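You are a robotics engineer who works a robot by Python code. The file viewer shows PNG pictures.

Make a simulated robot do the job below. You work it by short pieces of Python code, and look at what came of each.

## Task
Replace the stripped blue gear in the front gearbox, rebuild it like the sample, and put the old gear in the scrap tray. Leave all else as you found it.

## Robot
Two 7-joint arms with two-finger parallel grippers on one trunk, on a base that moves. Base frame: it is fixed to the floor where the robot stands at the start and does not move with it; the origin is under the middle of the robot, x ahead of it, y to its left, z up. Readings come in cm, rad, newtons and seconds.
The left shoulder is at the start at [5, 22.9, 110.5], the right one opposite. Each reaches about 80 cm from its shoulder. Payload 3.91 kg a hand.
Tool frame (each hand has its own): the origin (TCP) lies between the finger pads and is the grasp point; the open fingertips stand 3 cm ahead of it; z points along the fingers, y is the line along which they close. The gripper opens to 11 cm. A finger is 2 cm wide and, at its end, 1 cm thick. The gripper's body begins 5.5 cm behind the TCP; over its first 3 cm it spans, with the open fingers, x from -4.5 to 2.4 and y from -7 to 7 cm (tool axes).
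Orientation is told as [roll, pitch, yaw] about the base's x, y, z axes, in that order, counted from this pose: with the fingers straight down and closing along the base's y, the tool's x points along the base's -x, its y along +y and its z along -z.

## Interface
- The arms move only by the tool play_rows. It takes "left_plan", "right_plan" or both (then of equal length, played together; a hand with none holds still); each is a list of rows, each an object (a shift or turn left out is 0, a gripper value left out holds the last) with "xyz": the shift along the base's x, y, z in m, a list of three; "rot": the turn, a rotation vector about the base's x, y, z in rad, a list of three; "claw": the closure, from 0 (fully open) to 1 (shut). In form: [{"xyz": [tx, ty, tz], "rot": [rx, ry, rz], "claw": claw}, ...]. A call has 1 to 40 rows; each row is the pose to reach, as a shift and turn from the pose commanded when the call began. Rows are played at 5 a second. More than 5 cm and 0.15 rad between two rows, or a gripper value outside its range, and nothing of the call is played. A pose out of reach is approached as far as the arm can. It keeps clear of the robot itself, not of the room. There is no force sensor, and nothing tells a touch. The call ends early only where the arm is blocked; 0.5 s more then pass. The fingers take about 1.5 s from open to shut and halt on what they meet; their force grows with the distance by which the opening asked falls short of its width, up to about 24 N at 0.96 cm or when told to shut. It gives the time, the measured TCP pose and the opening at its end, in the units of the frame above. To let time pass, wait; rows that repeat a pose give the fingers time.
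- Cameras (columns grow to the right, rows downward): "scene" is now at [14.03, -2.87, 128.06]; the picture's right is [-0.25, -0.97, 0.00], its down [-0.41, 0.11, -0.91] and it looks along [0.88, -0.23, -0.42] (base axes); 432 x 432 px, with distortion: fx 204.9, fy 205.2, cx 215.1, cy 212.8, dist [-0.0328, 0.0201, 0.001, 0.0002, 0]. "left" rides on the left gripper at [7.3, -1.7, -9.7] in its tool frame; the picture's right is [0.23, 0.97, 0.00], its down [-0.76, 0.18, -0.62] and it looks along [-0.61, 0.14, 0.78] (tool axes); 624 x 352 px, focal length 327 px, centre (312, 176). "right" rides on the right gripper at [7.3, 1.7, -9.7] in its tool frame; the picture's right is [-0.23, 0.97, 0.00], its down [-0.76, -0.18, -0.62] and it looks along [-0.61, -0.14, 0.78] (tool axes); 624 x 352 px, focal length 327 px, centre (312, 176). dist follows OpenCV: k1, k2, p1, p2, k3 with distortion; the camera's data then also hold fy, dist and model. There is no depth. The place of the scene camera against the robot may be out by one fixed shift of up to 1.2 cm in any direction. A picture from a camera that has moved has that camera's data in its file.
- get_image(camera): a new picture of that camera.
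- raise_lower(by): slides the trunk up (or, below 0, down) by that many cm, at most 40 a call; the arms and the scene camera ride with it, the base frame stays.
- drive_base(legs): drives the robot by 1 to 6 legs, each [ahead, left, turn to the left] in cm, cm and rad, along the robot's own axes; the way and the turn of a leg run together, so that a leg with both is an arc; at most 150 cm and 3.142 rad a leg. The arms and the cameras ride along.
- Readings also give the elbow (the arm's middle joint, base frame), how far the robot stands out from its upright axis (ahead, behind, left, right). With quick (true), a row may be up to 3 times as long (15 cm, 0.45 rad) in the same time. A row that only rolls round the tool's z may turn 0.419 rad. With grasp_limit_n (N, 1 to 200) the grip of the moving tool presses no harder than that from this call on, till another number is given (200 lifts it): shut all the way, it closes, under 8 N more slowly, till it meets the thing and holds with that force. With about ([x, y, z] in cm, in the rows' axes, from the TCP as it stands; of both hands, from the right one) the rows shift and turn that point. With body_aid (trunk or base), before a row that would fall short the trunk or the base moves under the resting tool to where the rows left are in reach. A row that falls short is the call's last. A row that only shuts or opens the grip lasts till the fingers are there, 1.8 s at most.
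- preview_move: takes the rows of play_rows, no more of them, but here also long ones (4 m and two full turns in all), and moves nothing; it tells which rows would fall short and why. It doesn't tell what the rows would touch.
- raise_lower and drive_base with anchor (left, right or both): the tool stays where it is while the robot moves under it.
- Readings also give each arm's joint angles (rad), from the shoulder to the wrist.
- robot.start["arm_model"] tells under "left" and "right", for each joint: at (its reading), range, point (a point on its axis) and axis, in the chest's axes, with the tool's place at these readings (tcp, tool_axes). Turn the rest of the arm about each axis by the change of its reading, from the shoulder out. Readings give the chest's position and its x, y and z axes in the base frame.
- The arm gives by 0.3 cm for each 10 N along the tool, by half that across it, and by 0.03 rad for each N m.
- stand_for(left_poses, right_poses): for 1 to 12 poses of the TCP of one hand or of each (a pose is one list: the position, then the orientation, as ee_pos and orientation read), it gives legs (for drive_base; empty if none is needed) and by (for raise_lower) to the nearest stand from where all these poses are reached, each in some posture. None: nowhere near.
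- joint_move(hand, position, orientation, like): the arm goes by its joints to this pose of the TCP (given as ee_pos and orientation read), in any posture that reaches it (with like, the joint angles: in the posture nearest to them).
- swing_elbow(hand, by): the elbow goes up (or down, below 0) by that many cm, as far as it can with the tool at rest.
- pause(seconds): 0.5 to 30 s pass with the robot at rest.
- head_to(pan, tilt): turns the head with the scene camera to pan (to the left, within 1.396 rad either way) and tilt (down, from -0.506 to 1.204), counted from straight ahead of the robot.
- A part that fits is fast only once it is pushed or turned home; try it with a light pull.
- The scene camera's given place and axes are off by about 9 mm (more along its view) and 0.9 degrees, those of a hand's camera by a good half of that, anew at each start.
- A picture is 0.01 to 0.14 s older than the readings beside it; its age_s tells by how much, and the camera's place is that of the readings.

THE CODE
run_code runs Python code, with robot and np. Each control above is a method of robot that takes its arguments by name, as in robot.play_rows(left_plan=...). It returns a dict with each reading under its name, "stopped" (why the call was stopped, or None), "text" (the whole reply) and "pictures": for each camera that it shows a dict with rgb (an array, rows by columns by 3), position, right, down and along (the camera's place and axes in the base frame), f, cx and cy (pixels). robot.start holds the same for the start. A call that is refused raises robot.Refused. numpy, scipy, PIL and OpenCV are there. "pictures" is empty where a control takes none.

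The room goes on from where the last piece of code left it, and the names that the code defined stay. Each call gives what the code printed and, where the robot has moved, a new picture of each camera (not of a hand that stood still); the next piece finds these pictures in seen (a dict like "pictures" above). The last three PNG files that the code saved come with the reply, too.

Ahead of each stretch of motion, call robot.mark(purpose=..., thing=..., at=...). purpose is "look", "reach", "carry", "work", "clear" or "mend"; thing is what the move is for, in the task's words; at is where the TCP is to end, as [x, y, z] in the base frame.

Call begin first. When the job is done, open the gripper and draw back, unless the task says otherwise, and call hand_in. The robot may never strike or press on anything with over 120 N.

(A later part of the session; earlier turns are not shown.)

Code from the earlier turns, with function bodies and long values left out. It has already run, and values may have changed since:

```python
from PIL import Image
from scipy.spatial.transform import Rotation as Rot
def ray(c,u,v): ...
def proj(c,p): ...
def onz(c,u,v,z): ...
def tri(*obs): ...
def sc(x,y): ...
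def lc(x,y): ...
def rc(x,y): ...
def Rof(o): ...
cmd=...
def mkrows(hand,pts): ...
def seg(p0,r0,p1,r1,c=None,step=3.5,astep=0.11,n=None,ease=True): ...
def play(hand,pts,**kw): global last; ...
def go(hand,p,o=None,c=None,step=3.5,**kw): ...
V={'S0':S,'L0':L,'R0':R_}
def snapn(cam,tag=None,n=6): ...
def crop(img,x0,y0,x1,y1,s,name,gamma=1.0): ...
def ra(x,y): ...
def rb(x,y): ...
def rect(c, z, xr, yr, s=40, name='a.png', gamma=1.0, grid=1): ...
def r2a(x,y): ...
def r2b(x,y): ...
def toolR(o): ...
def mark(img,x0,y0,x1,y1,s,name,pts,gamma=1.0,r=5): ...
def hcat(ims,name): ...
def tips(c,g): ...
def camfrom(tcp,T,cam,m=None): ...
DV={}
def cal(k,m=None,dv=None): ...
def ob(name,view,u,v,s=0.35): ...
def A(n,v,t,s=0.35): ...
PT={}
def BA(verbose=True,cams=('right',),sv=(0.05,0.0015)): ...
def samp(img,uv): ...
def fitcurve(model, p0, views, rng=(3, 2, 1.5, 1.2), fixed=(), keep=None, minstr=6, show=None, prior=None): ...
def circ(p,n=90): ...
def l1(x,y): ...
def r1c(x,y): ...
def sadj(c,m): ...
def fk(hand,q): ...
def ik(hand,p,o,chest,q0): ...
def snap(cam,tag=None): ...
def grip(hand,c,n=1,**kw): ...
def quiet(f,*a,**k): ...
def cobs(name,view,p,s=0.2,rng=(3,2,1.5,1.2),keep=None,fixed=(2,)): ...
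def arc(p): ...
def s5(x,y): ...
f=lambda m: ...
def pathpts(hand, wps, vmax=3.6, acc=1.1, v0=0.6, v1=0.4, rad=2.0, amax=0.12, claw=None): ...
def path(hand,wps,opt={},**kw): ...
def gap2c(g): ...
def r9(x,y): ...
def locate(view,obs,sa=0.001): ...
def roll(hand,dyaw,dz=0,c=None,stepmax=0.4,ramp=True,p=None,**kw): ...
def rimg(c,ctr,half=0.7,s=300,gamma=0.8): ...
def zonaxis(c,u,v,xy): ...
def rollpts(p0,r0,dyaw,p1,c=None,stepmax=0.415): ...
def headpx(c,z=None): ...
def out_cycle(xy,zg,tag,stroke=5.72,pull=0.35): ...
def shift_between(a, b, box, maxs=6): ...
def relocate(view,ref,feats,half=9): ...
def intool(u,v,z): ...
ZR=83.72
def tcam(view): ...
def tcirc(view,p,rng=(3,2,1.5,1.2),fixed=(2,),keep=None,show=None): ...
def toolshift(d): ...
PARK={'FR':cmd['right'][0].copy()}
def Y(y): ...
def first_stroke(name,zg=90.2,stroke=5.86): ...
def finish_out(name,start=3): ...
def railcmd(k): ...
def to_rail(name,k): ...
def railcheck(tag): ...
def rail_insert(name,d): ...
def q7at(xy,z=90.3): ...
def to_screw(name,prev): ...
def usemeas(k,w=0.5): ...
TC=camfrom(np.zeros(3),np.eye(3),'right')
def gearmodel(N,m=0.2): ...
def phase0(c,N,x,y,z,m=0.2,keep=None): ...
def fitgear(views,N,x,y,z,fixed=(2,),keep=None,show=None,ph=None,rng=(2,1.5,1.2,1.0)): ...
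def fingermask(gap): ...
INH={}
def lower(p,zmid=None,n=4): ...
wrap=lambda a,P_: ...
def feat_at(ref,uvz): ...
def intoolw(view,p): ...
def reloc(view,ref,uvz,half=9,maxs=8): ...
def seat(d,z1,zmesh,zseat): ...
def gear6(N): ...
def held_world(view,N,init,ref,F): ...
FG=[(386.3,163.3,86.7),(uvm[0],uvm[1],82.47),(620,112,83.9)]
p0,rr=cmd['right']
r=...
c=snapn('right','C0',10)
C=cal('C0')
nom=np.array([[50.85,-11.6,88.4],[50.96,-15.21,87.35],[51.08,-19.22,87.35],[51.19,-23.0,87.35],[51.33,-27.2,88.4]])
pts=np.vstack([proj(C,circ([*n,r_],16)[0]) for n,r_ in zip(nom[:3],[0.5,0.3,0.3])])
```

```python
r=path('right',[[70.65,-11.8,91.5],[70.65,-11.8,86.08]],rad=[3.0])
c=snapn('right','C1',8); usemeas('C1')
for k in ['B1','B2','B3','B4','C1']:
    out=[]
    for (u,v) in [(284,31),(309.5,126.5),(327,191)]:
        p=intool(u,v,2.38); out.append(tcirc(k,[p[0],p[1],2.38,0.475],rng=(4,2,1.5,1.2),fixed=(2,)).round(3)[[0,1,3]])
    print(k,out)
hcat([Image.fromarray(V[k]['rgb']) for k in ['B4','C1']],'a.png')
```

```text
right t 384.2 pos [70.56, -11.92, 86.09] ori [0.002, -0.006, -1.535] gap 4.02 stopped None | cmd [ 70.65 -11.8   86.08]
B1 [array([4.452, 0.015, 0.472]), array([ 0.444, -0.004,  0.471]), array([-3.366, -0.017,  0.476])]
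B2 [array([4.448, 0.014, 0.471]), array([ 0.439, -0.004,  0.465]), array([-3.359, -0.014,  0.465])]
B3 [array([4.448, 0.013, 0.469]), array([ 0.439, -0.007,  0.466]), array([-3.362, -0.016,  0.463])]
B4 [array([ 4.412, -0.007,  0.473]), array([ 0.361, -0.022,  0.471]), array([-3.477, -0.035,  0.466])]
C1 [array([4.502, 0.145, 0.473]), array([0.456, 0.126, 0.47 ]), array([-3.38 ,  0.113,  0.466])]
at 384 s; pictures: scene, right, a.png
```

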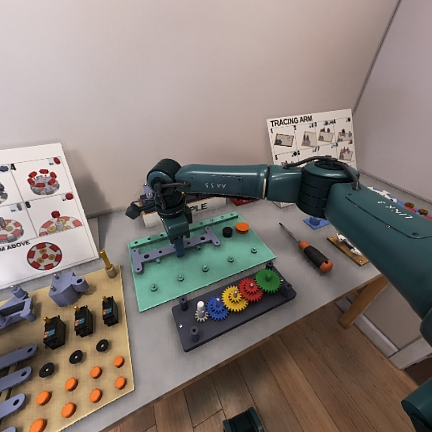

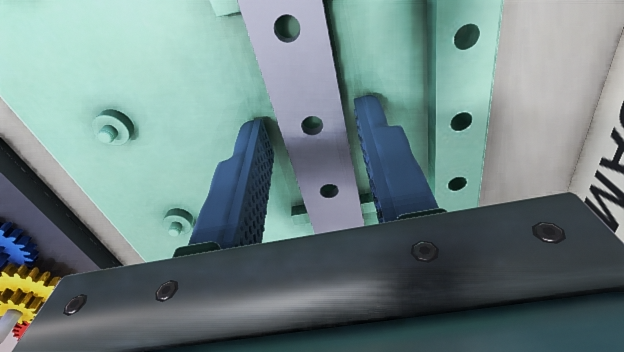

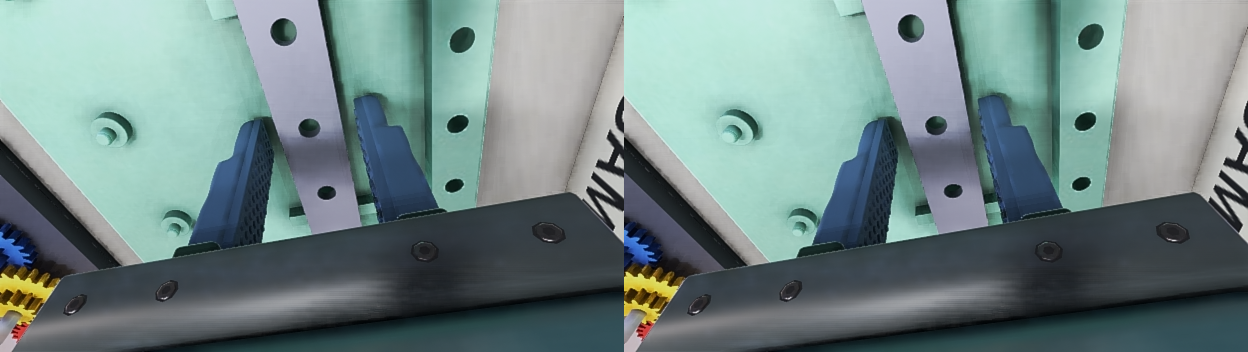

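```python
p0,rr=cmd['right']; p1=p0+[0.08,0.0,0.03]
r=play('right',[(p1,rr,gap2c(3.1))]); r=grip('right',1.0)
snapn('right','C2',6); usemeas('C2')
def brholes(k,z0=2.3):
    def model(p):
        R=Rot.from_rotvec([p[4],p[5],p[3]]).as_matrix(); X=[];T=[]
        for d in (4.008,0,-3.805):
            x,t=circ([d,0,0,0.47],40); X.append(x@R.T+p[:3]); T.append(t@R.T)
        return np.vstack(X),np.vstack(T)
    q=intool(310,126.5,z0)
    return fitcurve(model,[q[0],q[1],z0,0.004,0,0],[tcam(k)],rng=(5,3,2,1.5,1.2),fixed=(4,))
for k in ['B1','B2','B3','C2']: brholes(k)
print(r['right_finger_gap'])
```

```text
right t 384.8 pos [70.66, -11.8, 86.08] ori [0.002, -0.006, -1.535] gap 3.1 stopped None | cmd [ 70.73 -11.8   86.11]
right t 385.4 pos [70.66, -11.8, 86.1] ori [0.002, -0.006, -1.535] gap 2.69 stopped None | cmd [ 70.73 -11.8   86.11]
fit [ 4.470e-01 -2.000e-03  2.372e+00  4.000e-03  0.000e+00 -0.000e+00] n 119 med 0.1
fit [4.49e-01 1.00e-03 2.36e+00 4.00e-03 0.00e+00 5.00e-03] n 120 med 0.1
fit [ 4.420e-01 -2.000e-03  2.374e+00  4.000e-03  0.000e+00  2.000e-03] n 120 med 0.1
fit [4.740e-01 2.000e-03 2.247e+00 5.000e-03 0.000e+00 6.000e-03] n 120 med 0.1
2.69
at 385 s; pictures: scene, right
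```

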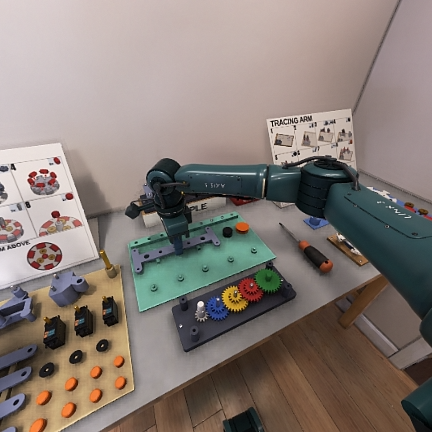

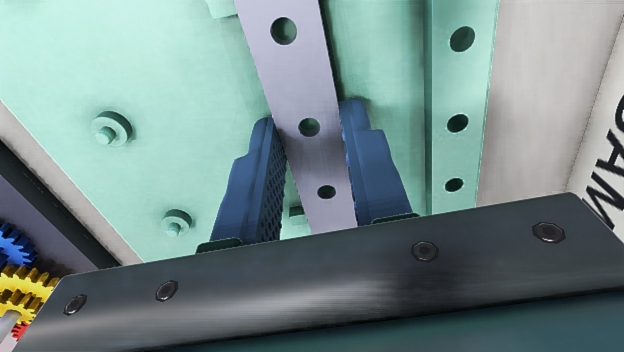

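```python
p0,rr=cmd['right']
robot.mark(purpose='carry',thing='bridge onto the shafts and posts of the gearbox',at=[51.1,-19.65,89.35])
r=path('right',[[p0[0],p0[1],93.2],[51.1,-19.65,93.4],[51.1,-19.65,91.65]],rad=[3.0,1.3],v0=0.3)
c=snapn('right','C3',10); usemeas('C3')
b=brholes('C3')
hcat([Image.fromarray(V[k]['rgb']) for k in ['B2','C3']],'a.png')
s=snapn('scene','S10',8); crop(s['rgb'],165,245,305,355,8,'b.png',0.8)
```

```text
right t 388.1 pos [51.15, -19.67, 91.75] ori [0.001, -0.006, -1.535] gap 2.69 stopped None | cmd [ 51.1  -19.65  91.65]
fit [4.800e-01 2.000e-03 2.239e+00 4.000e-03 0.000e+00 7.000e-03] n 120 med 0.11
at 388 s; pictures: scene, right, a.png, b.png
```

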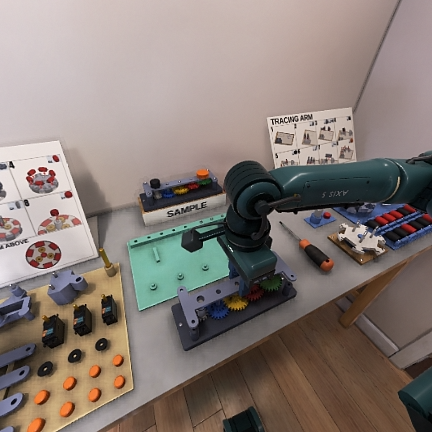

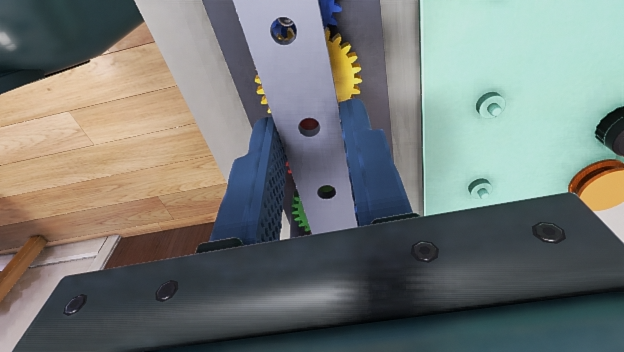

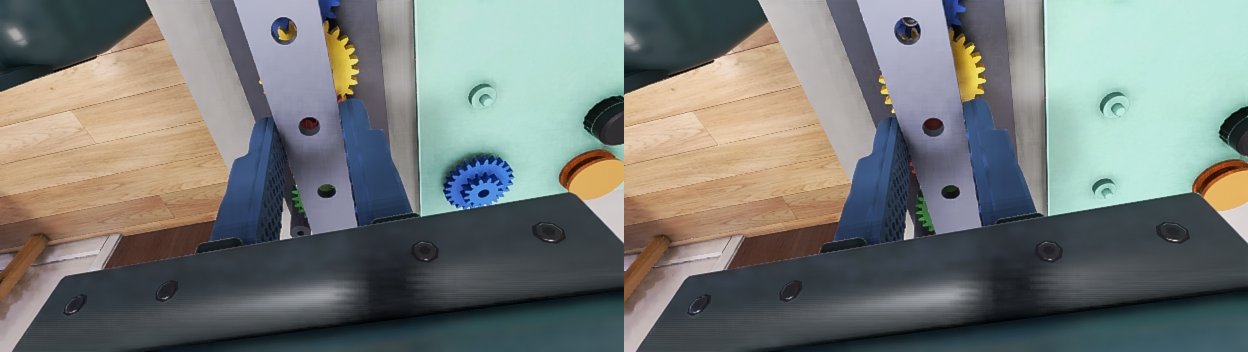

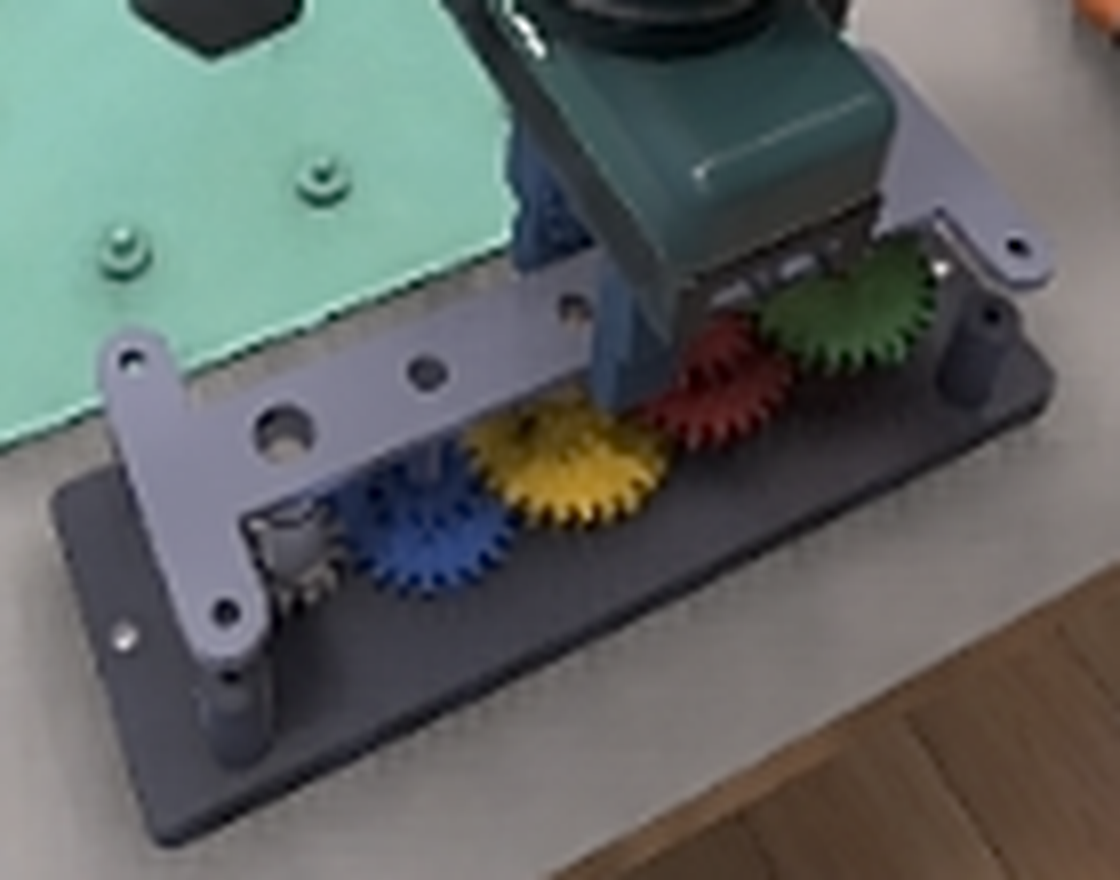

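```python
for k in ['B1','B2']: usemeas(k)
def pegfit(k,P):
    C=cal(k); return quiet(fitcurve,lambda p:circ(p,48),[P[0],P[1],83.05,0.8],[C],fixed=(2,),rng=(4,2,1.5,1.2))
for k in ['B0','B1','B2','C3']:
    print(k,cal(k)['tcp'].round(3),pegfit(k,PT['peg2']).round(3))
CB=cal('B1'); bB=quiet(brholes,'B1'); WB=CB['tcp']+CB['T']@bB[:3]; print('bridge at home',WB, 'yaw',np.arctan2(*(CB['T']@Rot.from_rotvec([0,0,bB[3]]).as_matrix()[:,0])[[1,0]]))
C=reloc('C3','B1',[(507,122,83.05),(606,205,84.0),(430,120,82.47)],half=12)
print('bridge now',C['tcp']+C['T']@b[:3],'yaw',np.arctan2(*(C['T']@Rot.from_rotvec([0,0,b[3]]).as_matrix()[:,0])[[1,0]]), 'axis',C['T']@Rot.from_rotvec([0,b[5],b[3]]).as_matrix()[:,0])
C=reloc('C3','B2',[(482,97,83.05),(590,172,84.3),(600,120,84.5),(415,100,82.47)],half=12)
print('bridge now',C['tcp']+C['T']@b[:3])
hcat([mark(V[k]['rgb'],260,5,310,60,12,None,[],0.7) for k in ['B1','C3']],'a.png')
```

```text
B0 [ 51.1  -19.62  89.45] [ 61.921 -23.559  83.05    0.769]
B1 [ 51.095 -19.675  89.54 ] [ 62.041 -23.723  83.05    0.778]
B2 [ 51.095 -19.63   92.98 ] [ 62.029 -23.638  83.05    0.767]
C3 [ 51.125 -19.66   91.7  ] [ 62.009 -23.697  83.05    0.765]
bridge at home [ 51.08758529 -19.2324208   87.16733317] yaw 1.6012289718077666
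   (507, 122) [-0.33  0.  ] 0.97   (606, 205) [0.17 0.33] 0.94   (430, 120) [0.17 8.  ] 0.98
C3 offset [-0.062  0.345  0.067 -0.    -0.002 -0.005] cost 194.2
bridge now [ 51.05672408 -18.84810286  89.52555992] yaw 1.5969865743897746 axis [-2.62074368e-02  9.99656257e-01  7.33724257e-04]
   (482, 97) [-0.5   0.83] 0.98   (590, 172) [-0.83 -0.17] 0.99   (415, 100) [-0.17  1.67] 0.99
C3 offset [-0.025  0.137  0.087 -0.    -0.    -0.001] cost 4.5
bridge now [ 51.08914715 -19.05698076  89.5447778 ]
at 388 s; pictures: a.png
```

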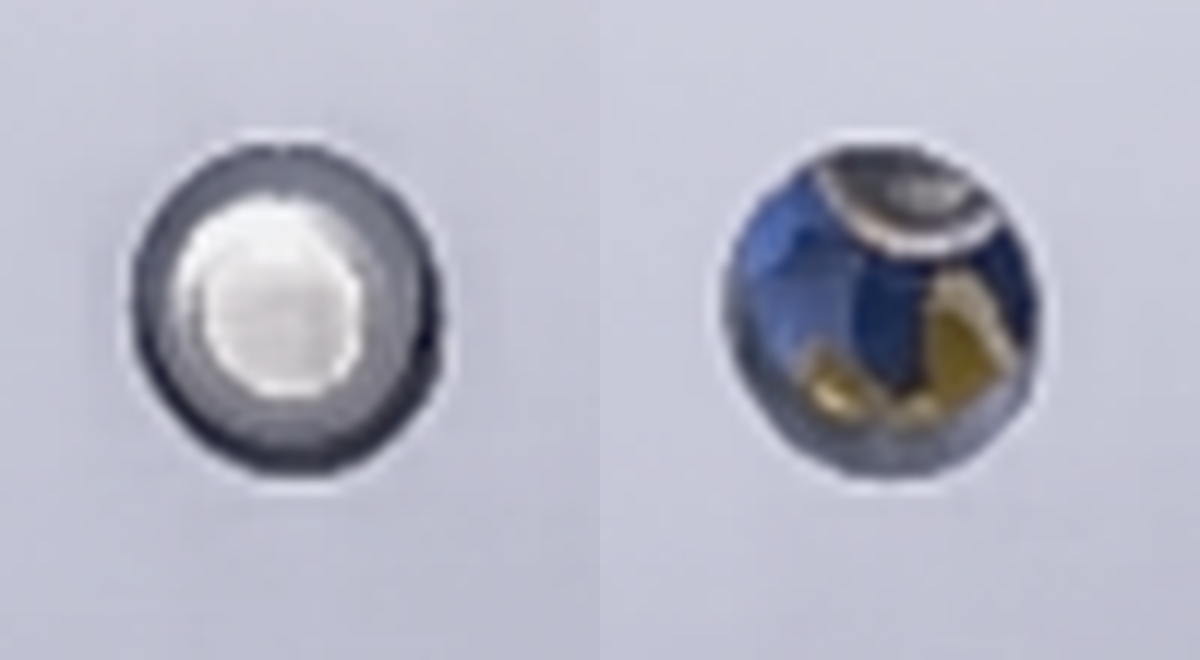

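```python
FB=[(507,122,83.05),(606,205,84.0)]
def br_world(k):
    b=quiet(brholes,k); C=reloc(k,'B1',FB,half=12)
    ax=C['T']@Rot.from_rotvec([0,b[5],b[3]]).as_matrix()[:,0]
    W=C['tcp']+C['T']@b[:3]; print('inhand',b.round(3),'\nbridge - home',(W-WB).round(3),'yaw',round(np.arctan2(ax[1],ax[0]),4),'slope',round(ax[2],4)); return W
W=br_world('C3')
C=cal('C3')
mark(V['C3']['rgb'],260,5,310,60,14,'a.png',proj(C,circ([50.96,-15.21,87.35,0.3],24)[0]),0.7,r=1)
```

```text
(507, 122) [-0.33  0.  ] 0.97   (606, 205) [0.17 0.33] 0.94
C3 offset [ 0.067 -0.061 -0.093  0.     0.    -0.   ] cost 0.0
inhand [4.800e-01 2.000e-03 2.239e+00 4.000e-03 0.000e+00 7.000e-03] 
bridge - home [ 0.092 -0.022  2.197] yaw 1.6021 slope 0.0008
at 388 s; pictures: a.png
```

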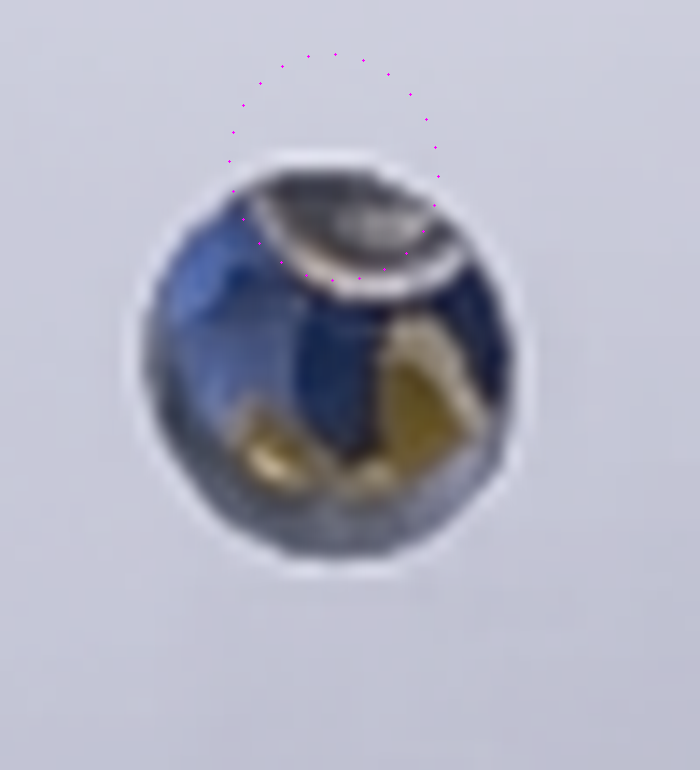

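```python
p0,rr=cmd['right']; p1=np.array([51.075,-19.64,90.7])
r=play('right',seg(p0,rr,p1,rr,n=4,ease=False))
c=snapn('right','C4',8); usemeas('C4'); b=quiet(brholes,'C4'); print(b.round(3))
if r['right_ee_pos'][2]-p1[2]<0.2 and abs(b[5]-0.007)<0.008 and not r['stopped']:
    p2=np.array([51.075,-19.64,90.15]); r=play('right',seg(p1,rr,p2,rr,n=2,ease=False))
    c=snapn('right','C4',8); usemeas('C4')
W=br_world('C4'); C=cal('C4')
hcat([mark(V['C4']['rgb'],u-20,v-20,u+20,v+20,11,None,proj(C,circ([*n,0.3],24)[0]),0.7,r=1) for (u,v),n in zip([(284,31),(309,126),(327,191)],nom[1:4])],'a.png')
s=snapn('scene','S11',8); crop(s['rgb'],165,245,305,355,8,'b.png',0.8)
```

```text
right t 389.4 pos [51.16, -19.76, 90.81] ori [0.001, -0.006, -1.535] gap 2.69 stopped None | cmd [ 51.08 -19.64  90.7 ]
[ 0.474 -0.     2.253  0.004  0.     0.005]
right t 390.1 pos [51.12, -19.67, 90.23] ori [0.002, -0.006, -1.535] gap 2.69 stopped None | cmd [ 51.08 -19.64  90.15]
   (507, 122) [0.   0.33] 0.99   (606, 205) [0.17 0.  ] 0.99
C4 offset [-0.008  0.022  0.002  0.    -0.    -0.   ] cost 0.3
inhand [ 4.67e-01 -1.00e-03  2.27e+00  4.00e-03  0.00e+00  4.00e-03] 
bridge - home [-0.01   0.053  0.752] yaw 1.6025 slope -0.0017
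at 390 s; pictures: scene, right, a.png, b.png
```

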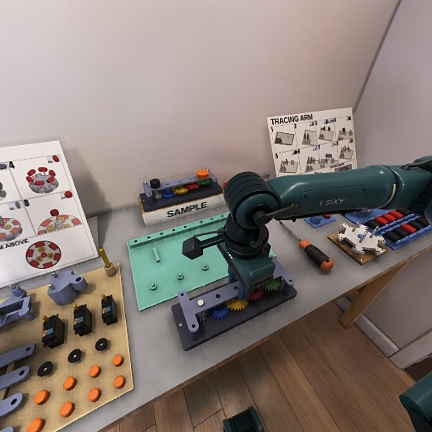

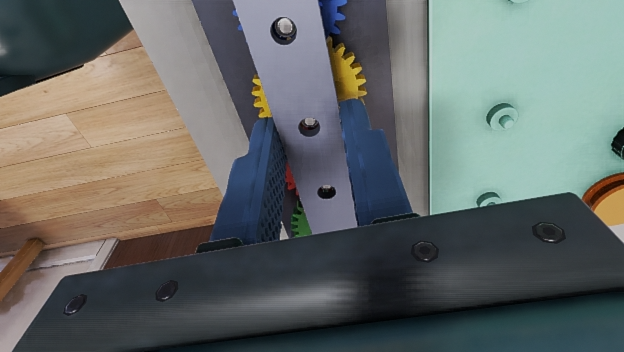

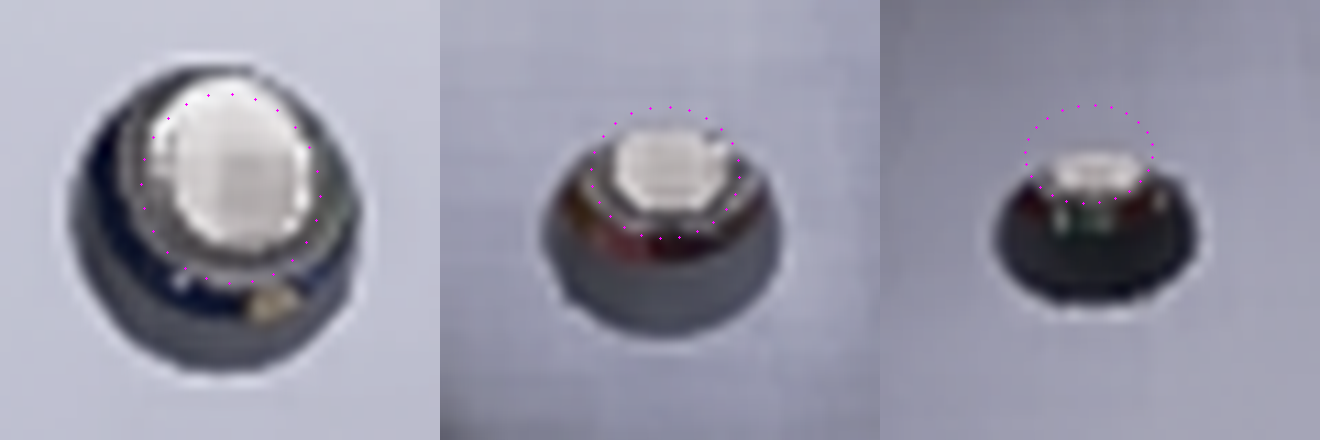

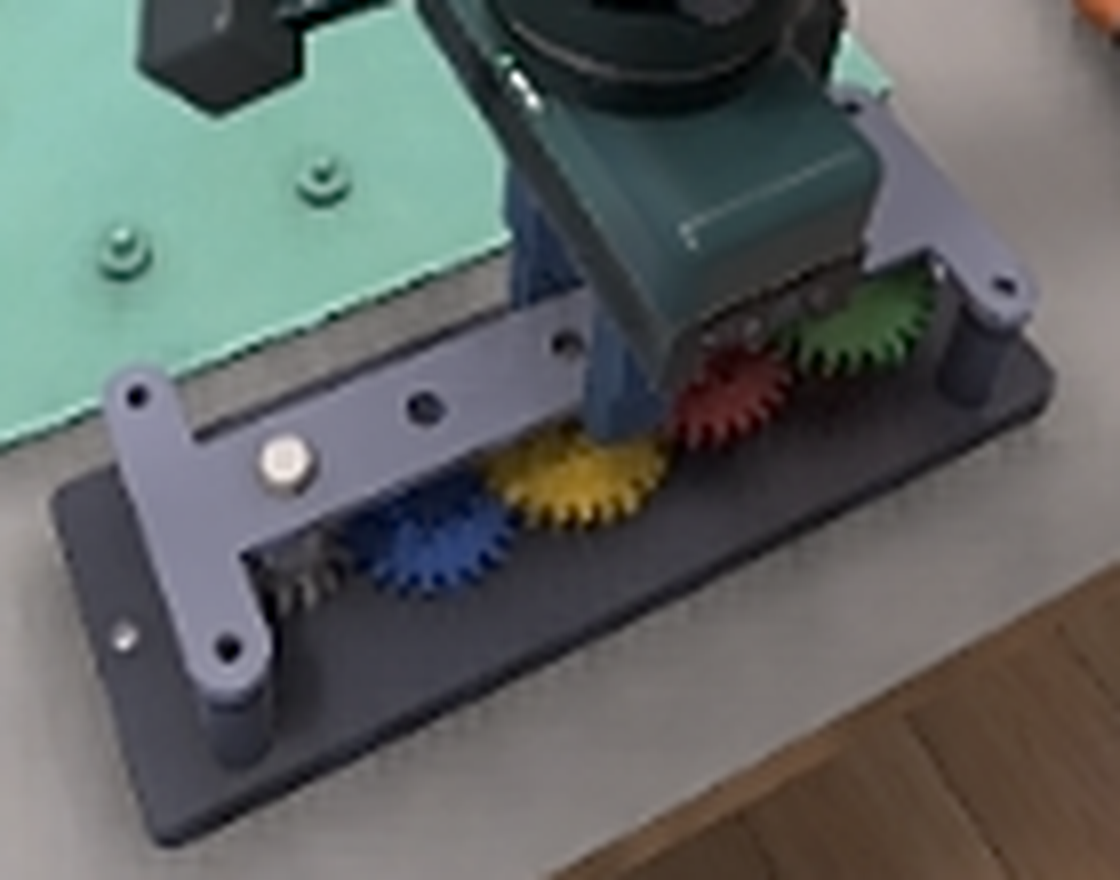

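```python
p0,rr=cmd['right']; p1=np.array([51.085,-19.645,89.27])
r=play('right',seg(p0,rr,p1,rr,n=6,ease=False))
c=snapn('right','C5',8); usemeas('C5')
W=br_world('C5'); C=cal('C5')
ims=[]
for k in ['B1','C5']:
    hcat([mark(V[k]['rgb'],u-20,v-20,u+20,v+20,10,None,[],0.7,r=1) for (u,v) in [(284,31),(309,126),(327,191)]],'t.png'); ims.append(np.array(Image.open('t.png')))
Image.fromarray(np.vstack(ims)).save('a.png')
s=snapn('scene','S12',8); crop(s['rgb'],165,245,305,355,8,'b.png',0.8)
```

```text
right t 391.8 pos [51.05, -19.65, 89.43] ori [0.002, -0.006, -1.535] gap 2.69 stopped None | cmd [ 51.08 -19.64  89.27]
   (507, 122) [-1.67 -0.5 ] 0.98   (606, 205) [-1.5  -1.33] 0.99
C5 offset [ 0.025  0.024  0.12   0.    -0.    -0.001] cost 1.2
inhand [4.880e-01 2.000e-03 2.227e+00 5.000e-03 0.000e+00 9.000e-03] 
bridge - home [-0.006  0.084  0.073] yaw 1.6012 slope 0.0029
at 392 s; pictures: scene, right, t.png, a.png, b.png
```

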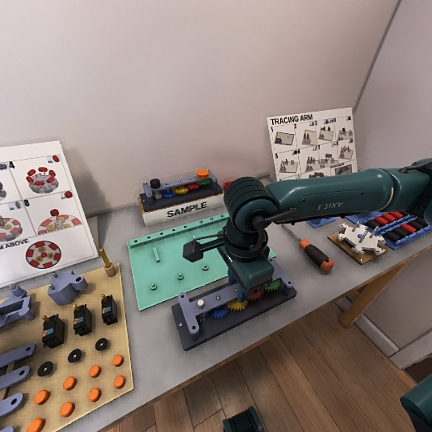

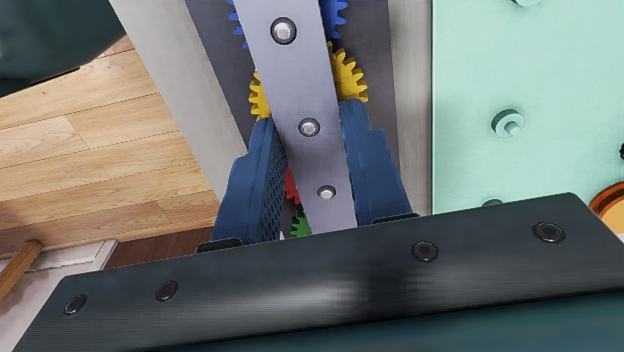

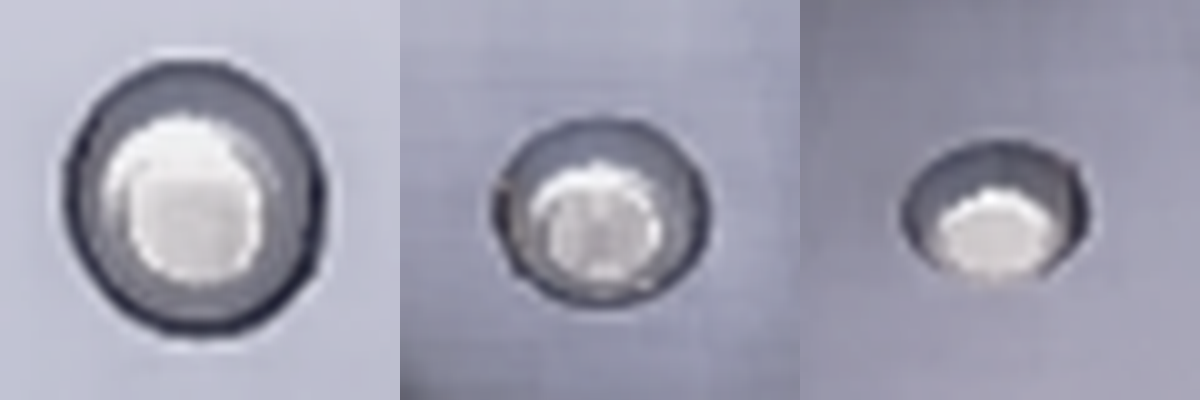

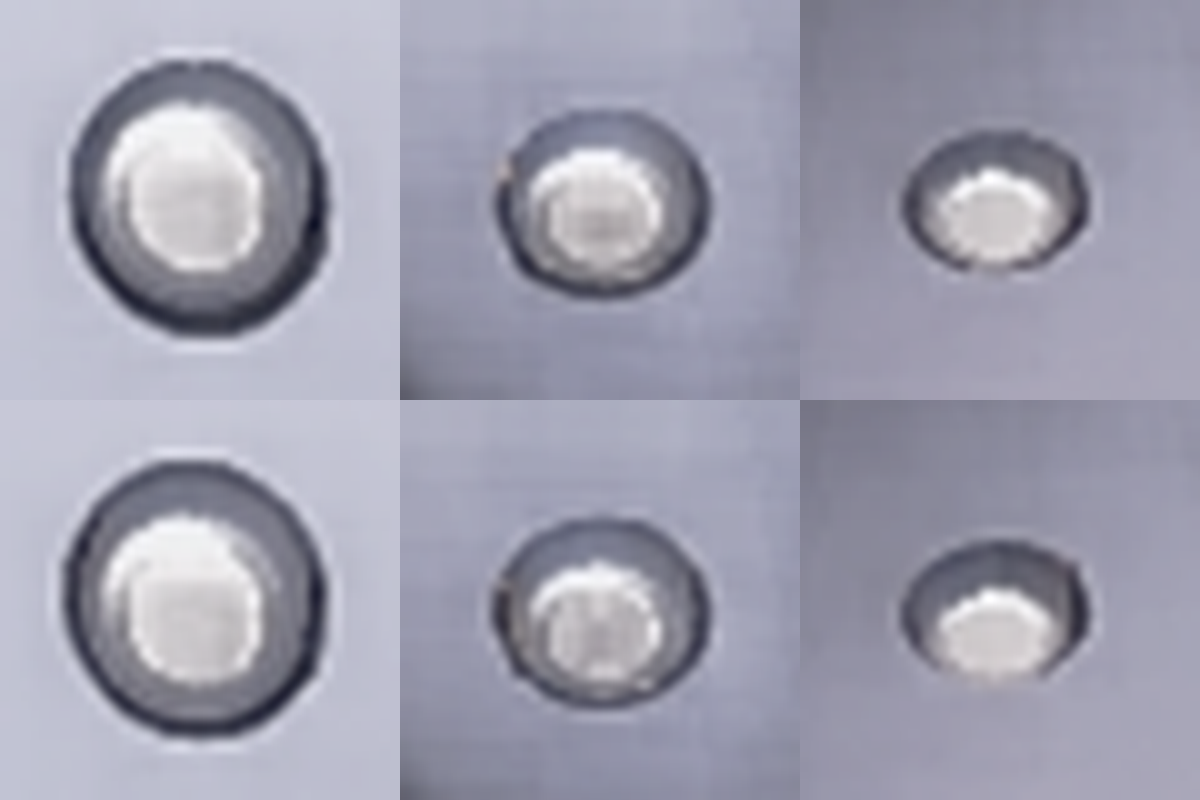

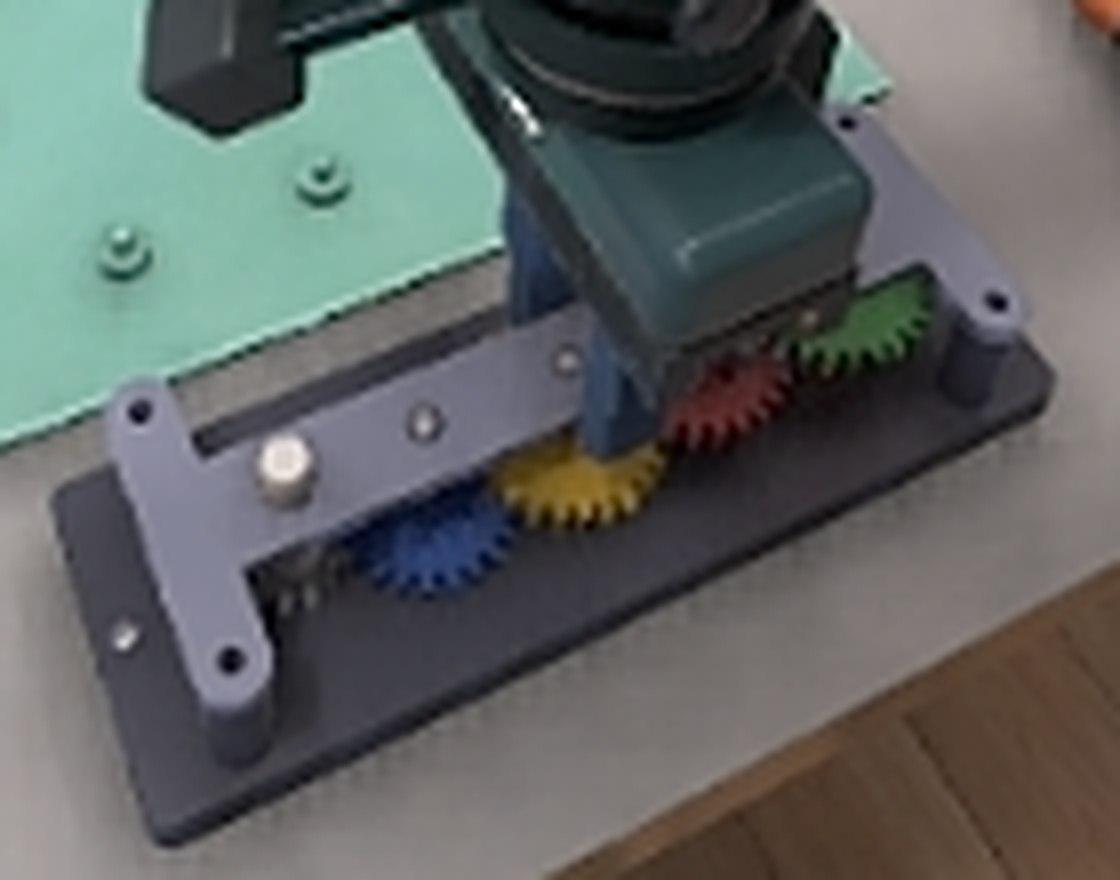

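```python
p0,rr=cmd['right']; p1=p0+[0.0,-0.05,-0.07]
robot.mark(purpose='work',thing='bridge, press it onto the posts',at=p1.round(2).tolist())
r=play('right',seg(p0,rr,p1,rr,n=2,ease=False))
c=snapn('right','C6',8); usemeas('C6')
W=br_world('C6'); C=cal('C6')
def rowsof(keys,cs,s=10,h=20,name='a.png',gamma=0.7):
    rows=[np.hstack([np.array(mark(V[k]['rgb'],u-h,v-h,u+h,v+h,s,None,[],gamma)) for (u,v) in cs]) for k in keys]
    Image.fromarray(np.vstack(rows)).save(name)
rowsof(['B1','C6'],[(284,31),(309,126),(327,191)])
for k in ['B0','B1','C5','C6']:
    C=cal(k); o=[]
    for n in nom[1:4]:
        h=quiet(fitcurve,lambda p:circ(p,48),[n[0],n[1],87.16,0.47],[C],fixed=(2,3),rng=(3,1.5,1.2)); 
        o.append(h[:2].round(3))
    print(k,o,pegfit(k,PT['peg2']).round(3))
```

```text
right t 392.5 pos [51.06, -19.64, 89.43] ori [0.002, -0.006, -1.535] gap 2.69 stopped None | cmd [ 51.08 -19.7   89.2 ]
   (507, 122) [-2.17 -0.33] 0.99   (606, 205) [-2.   -1.33] 0.99
C6 offset [ 0.041  0.04   0.137  0.    -0.    -0.001] cost 1.4
inhand [4.890e-01 1.000e-03 2.225e+00 5.000e-03 0.000e+00 9.000e-03] 
bridge - home [0.015 0.081 0.056] yaw 1.6011 slope 0.0031
B0 [array([ 51.024, -15.13 ]), array([ 51.127, -19.101]), array([ 51.237, -22.883])] [ 61.921 -23.559  83.05    0.769]
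B1 [array([ 50.965, -15.227]), array([ 51.085, -19.235]), array([ 51.205, -23.045])] [ 62.041 -23.723  83.05    0.778]
C5 [array([ 50.95 , -15.165]), array([ 51.07 , -19.194]), array([ 51.195, -23.009])] [ 62.025 -23.736  83.05    0.771]
C6 [array([ 50.973, -15.165]), array([ 51.094, -19.187]), array([ 51.215, -23.001])] [ 62.034 -23.733  83.05    0.771]
at 393 s; pictures: scene, a.png
```

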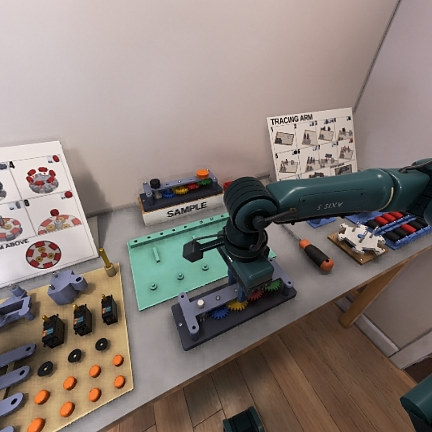

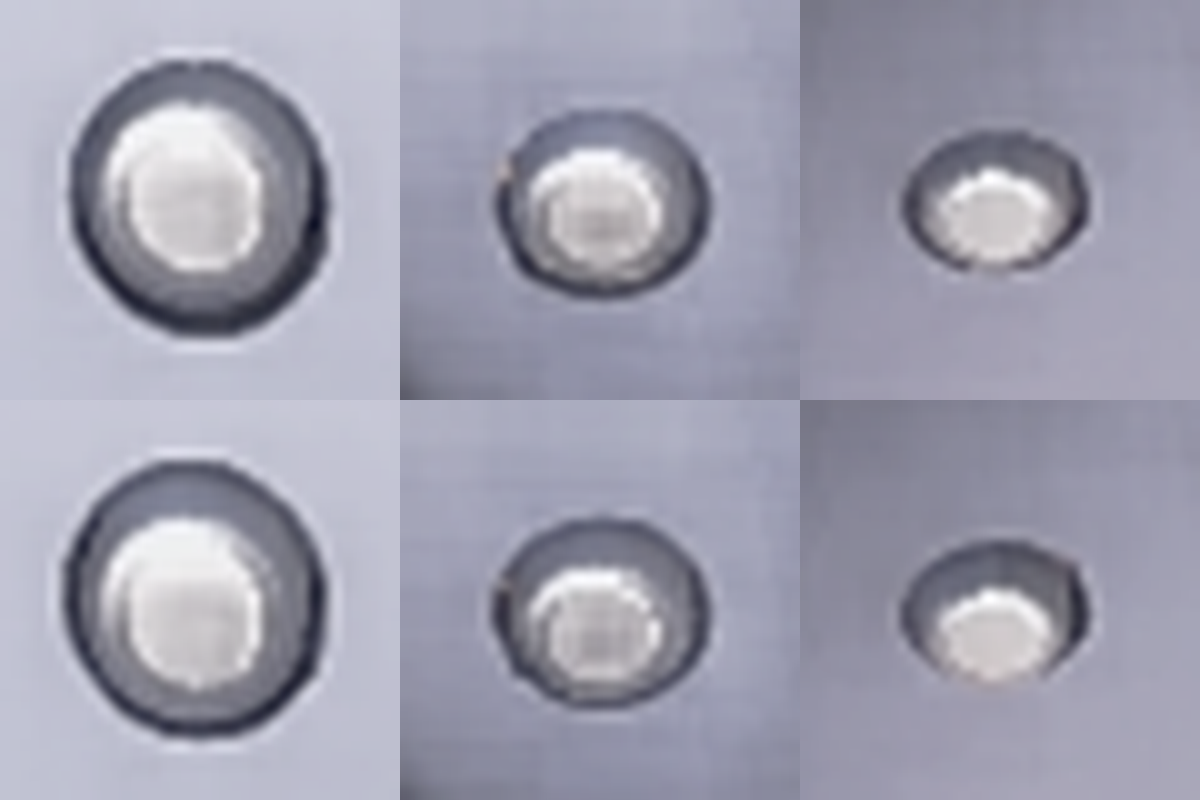

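```python
p0,rr=cmd['right']; p1=p0+[0.0,-0.0,0.14]
r=play('right',seg(p0,rr,p1,rr,n=1,ease=False))
c=snapn('right','C7',8); usemeas('C7')
W=br_world('C7'); C=cal('C7')
rowsof(['B1','C7'],[(284,31),(309,126),(327,191)])
```

```text
right t 393.0 pos [51.2, -19.81, 89.52] ori [0.002, -0.006, -1.535] gap 2.69 stopped None | cmd [ 51.08 -19.7   89.34]
   (507, 122) [-1.5   1.83] 0.99   (606, 205) [-0.5   0.17] 0.99
C7 offset [ 0.046  0.099  0.006  0.    -0.    -0.001] cost 6.9
inhand [5.010e-01 1.000e-03 2.198e+00 5.000e-03 0.000e+00 1.300e-02] 
bridge - home [0.09  0.066 0.068] yaw 1.6002 slope 0.0072
at 393 s; pictures: scene, a.png
```

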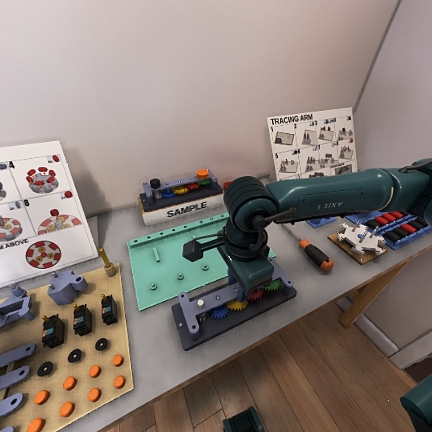

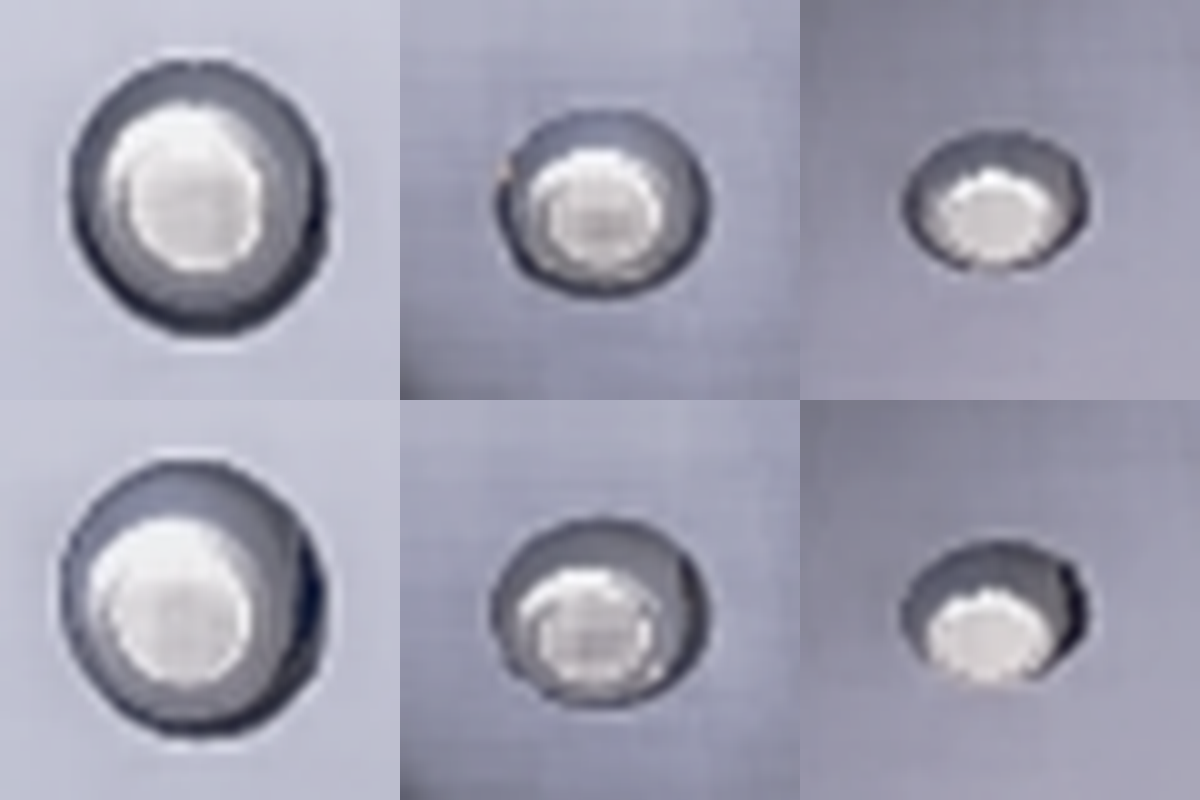

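```python
p0,rr=cmd['right']; p1=p0+[-0.055,-0.045,-0.02]
r=play('right',seg(p0,rr,p1,rr,n=2,ease=False))
c=snapn('right','C8',8); usemeas('C8')
W=br_world('C8'); C=cal('C8')
rowsof(['B1','C8'],[(284,31),(309,126),(327,191)])
```

```text
right t 393.5 pos [50.97, -19.72, 89.39] ori [0.002, -0.006, -1.537] gap 2.69 stopped None | cmd [ 51.03 -19.74  89.32]
   (507, 122) [-2.83  0.17] 0.99   (606, 205) [-3.5  -0.17] 1.0
C8 offset [ 0.085  0.074  0.134 -0.     0.     0.   ] cost 0.6
inhand [0.495 0.005 2.219 0.004 0.    0.012] 
bridge - home [-0.01   0.058  0.099] yaw 1.6005 slope 0.0061
at 394 s; pictures: scene, a.png
```

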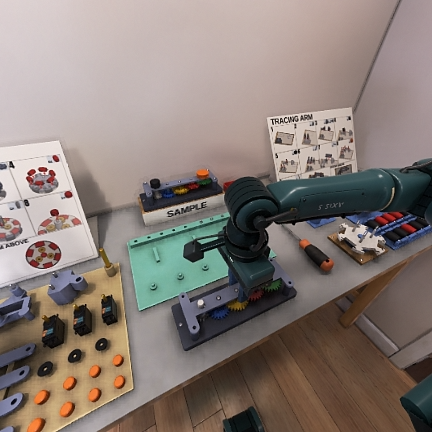

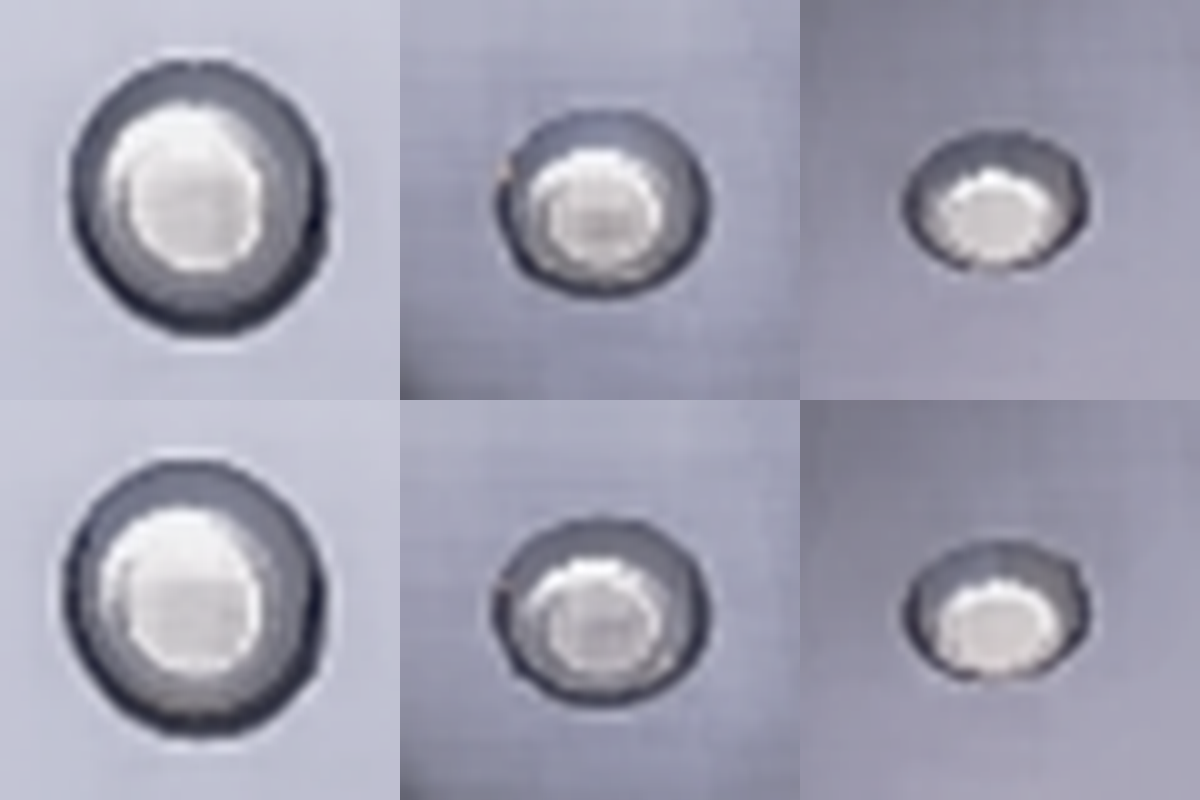

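```python
p0,rr=cmd['right']
robot.mark(purpose='clear',thing='bridge',at=(p0+[0,0,3.5]).round(2).tolist())
r=grip('right',gap2c(3.7))
snapn('right','C9',8); usemeas('C9'); rowsof(['B0','C9'],[(284,31),(309,126),(327,191)],name='b.png')
h=PARK['FR']
robot.mark(purpose='reach',thing='first screw of the bridge, in the rail',at=h.round(2).tolist())
r=path('right',[p0+[0,0,4.0],[h[0],h[1],92.5],[h[0],h[1],87.9]],rad=[2.0,3.0],v0=0.3,amax=0.2,claw=lambda f:gap2c(3.7-2.1*min(1,max(0,(f-0.15)/0.4))),opt=dict(quick=True))
c=snapn('right','FRp',10)
print([ (k,V[k]['tcp'].round(2),V[k]['ori'].round(3)) for k in ['R27','R28','R29','R30','NRro','NRri','NLro']])
hcat([mark(c['rgb'],280,85,345,150,12,None,proj(TC,[[0,0,87.9-ZR-0.4]]),0.8),mark(V['NRro']['rgb'],280,85,345,150,12,None,proj(TC,[[0,0,2.74]]),0.8)],'a.png')
```

```text
right t 394.1 pos [50.96, -19.73, 89.39] ori [0.002, -0.006, -1.537] gap 3.7 stopped None | cmd [ 51.03 -19.74  89.32]
right t 397.2 pos [77.85, -32.02, 87.91] ori [0.001, -0.003, -1.538] gap 1.61 stopped None | cmd [ 77.67 -31.88  87.9 ]
[('R27', array([ 77.54, -31.94,  88.66]), array([ 0.003, -0.003, -1.539])), ('R28', array([ 77.64, -31.89,  87.9 ]), array([ 0.   ,  0.   , -1.538])), ('R29', array([ 77.67, -31.88,  86.88]), array([ 0.   ,  0.   , -1.538])), ('R30', array([ 77.67, -31.88,  86.88]), array([ 0.   ,  0.   , -1.538])), ('NRro', array([ 77.5 , -28.3 ,  86.88]), array([ 0.   ,  0.   , -1.538])), ('NRri', array([ 77.5 , -28.3 ,  86.88]), array([ 0.   ,  0.   , -1.538])), ('NLro', array([ 77.32, -21.07,  86.88]), array([ 0.   ,  0.   , -1.538]))]
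at 397 s; pictures: scene, right, b.png, a.png
```

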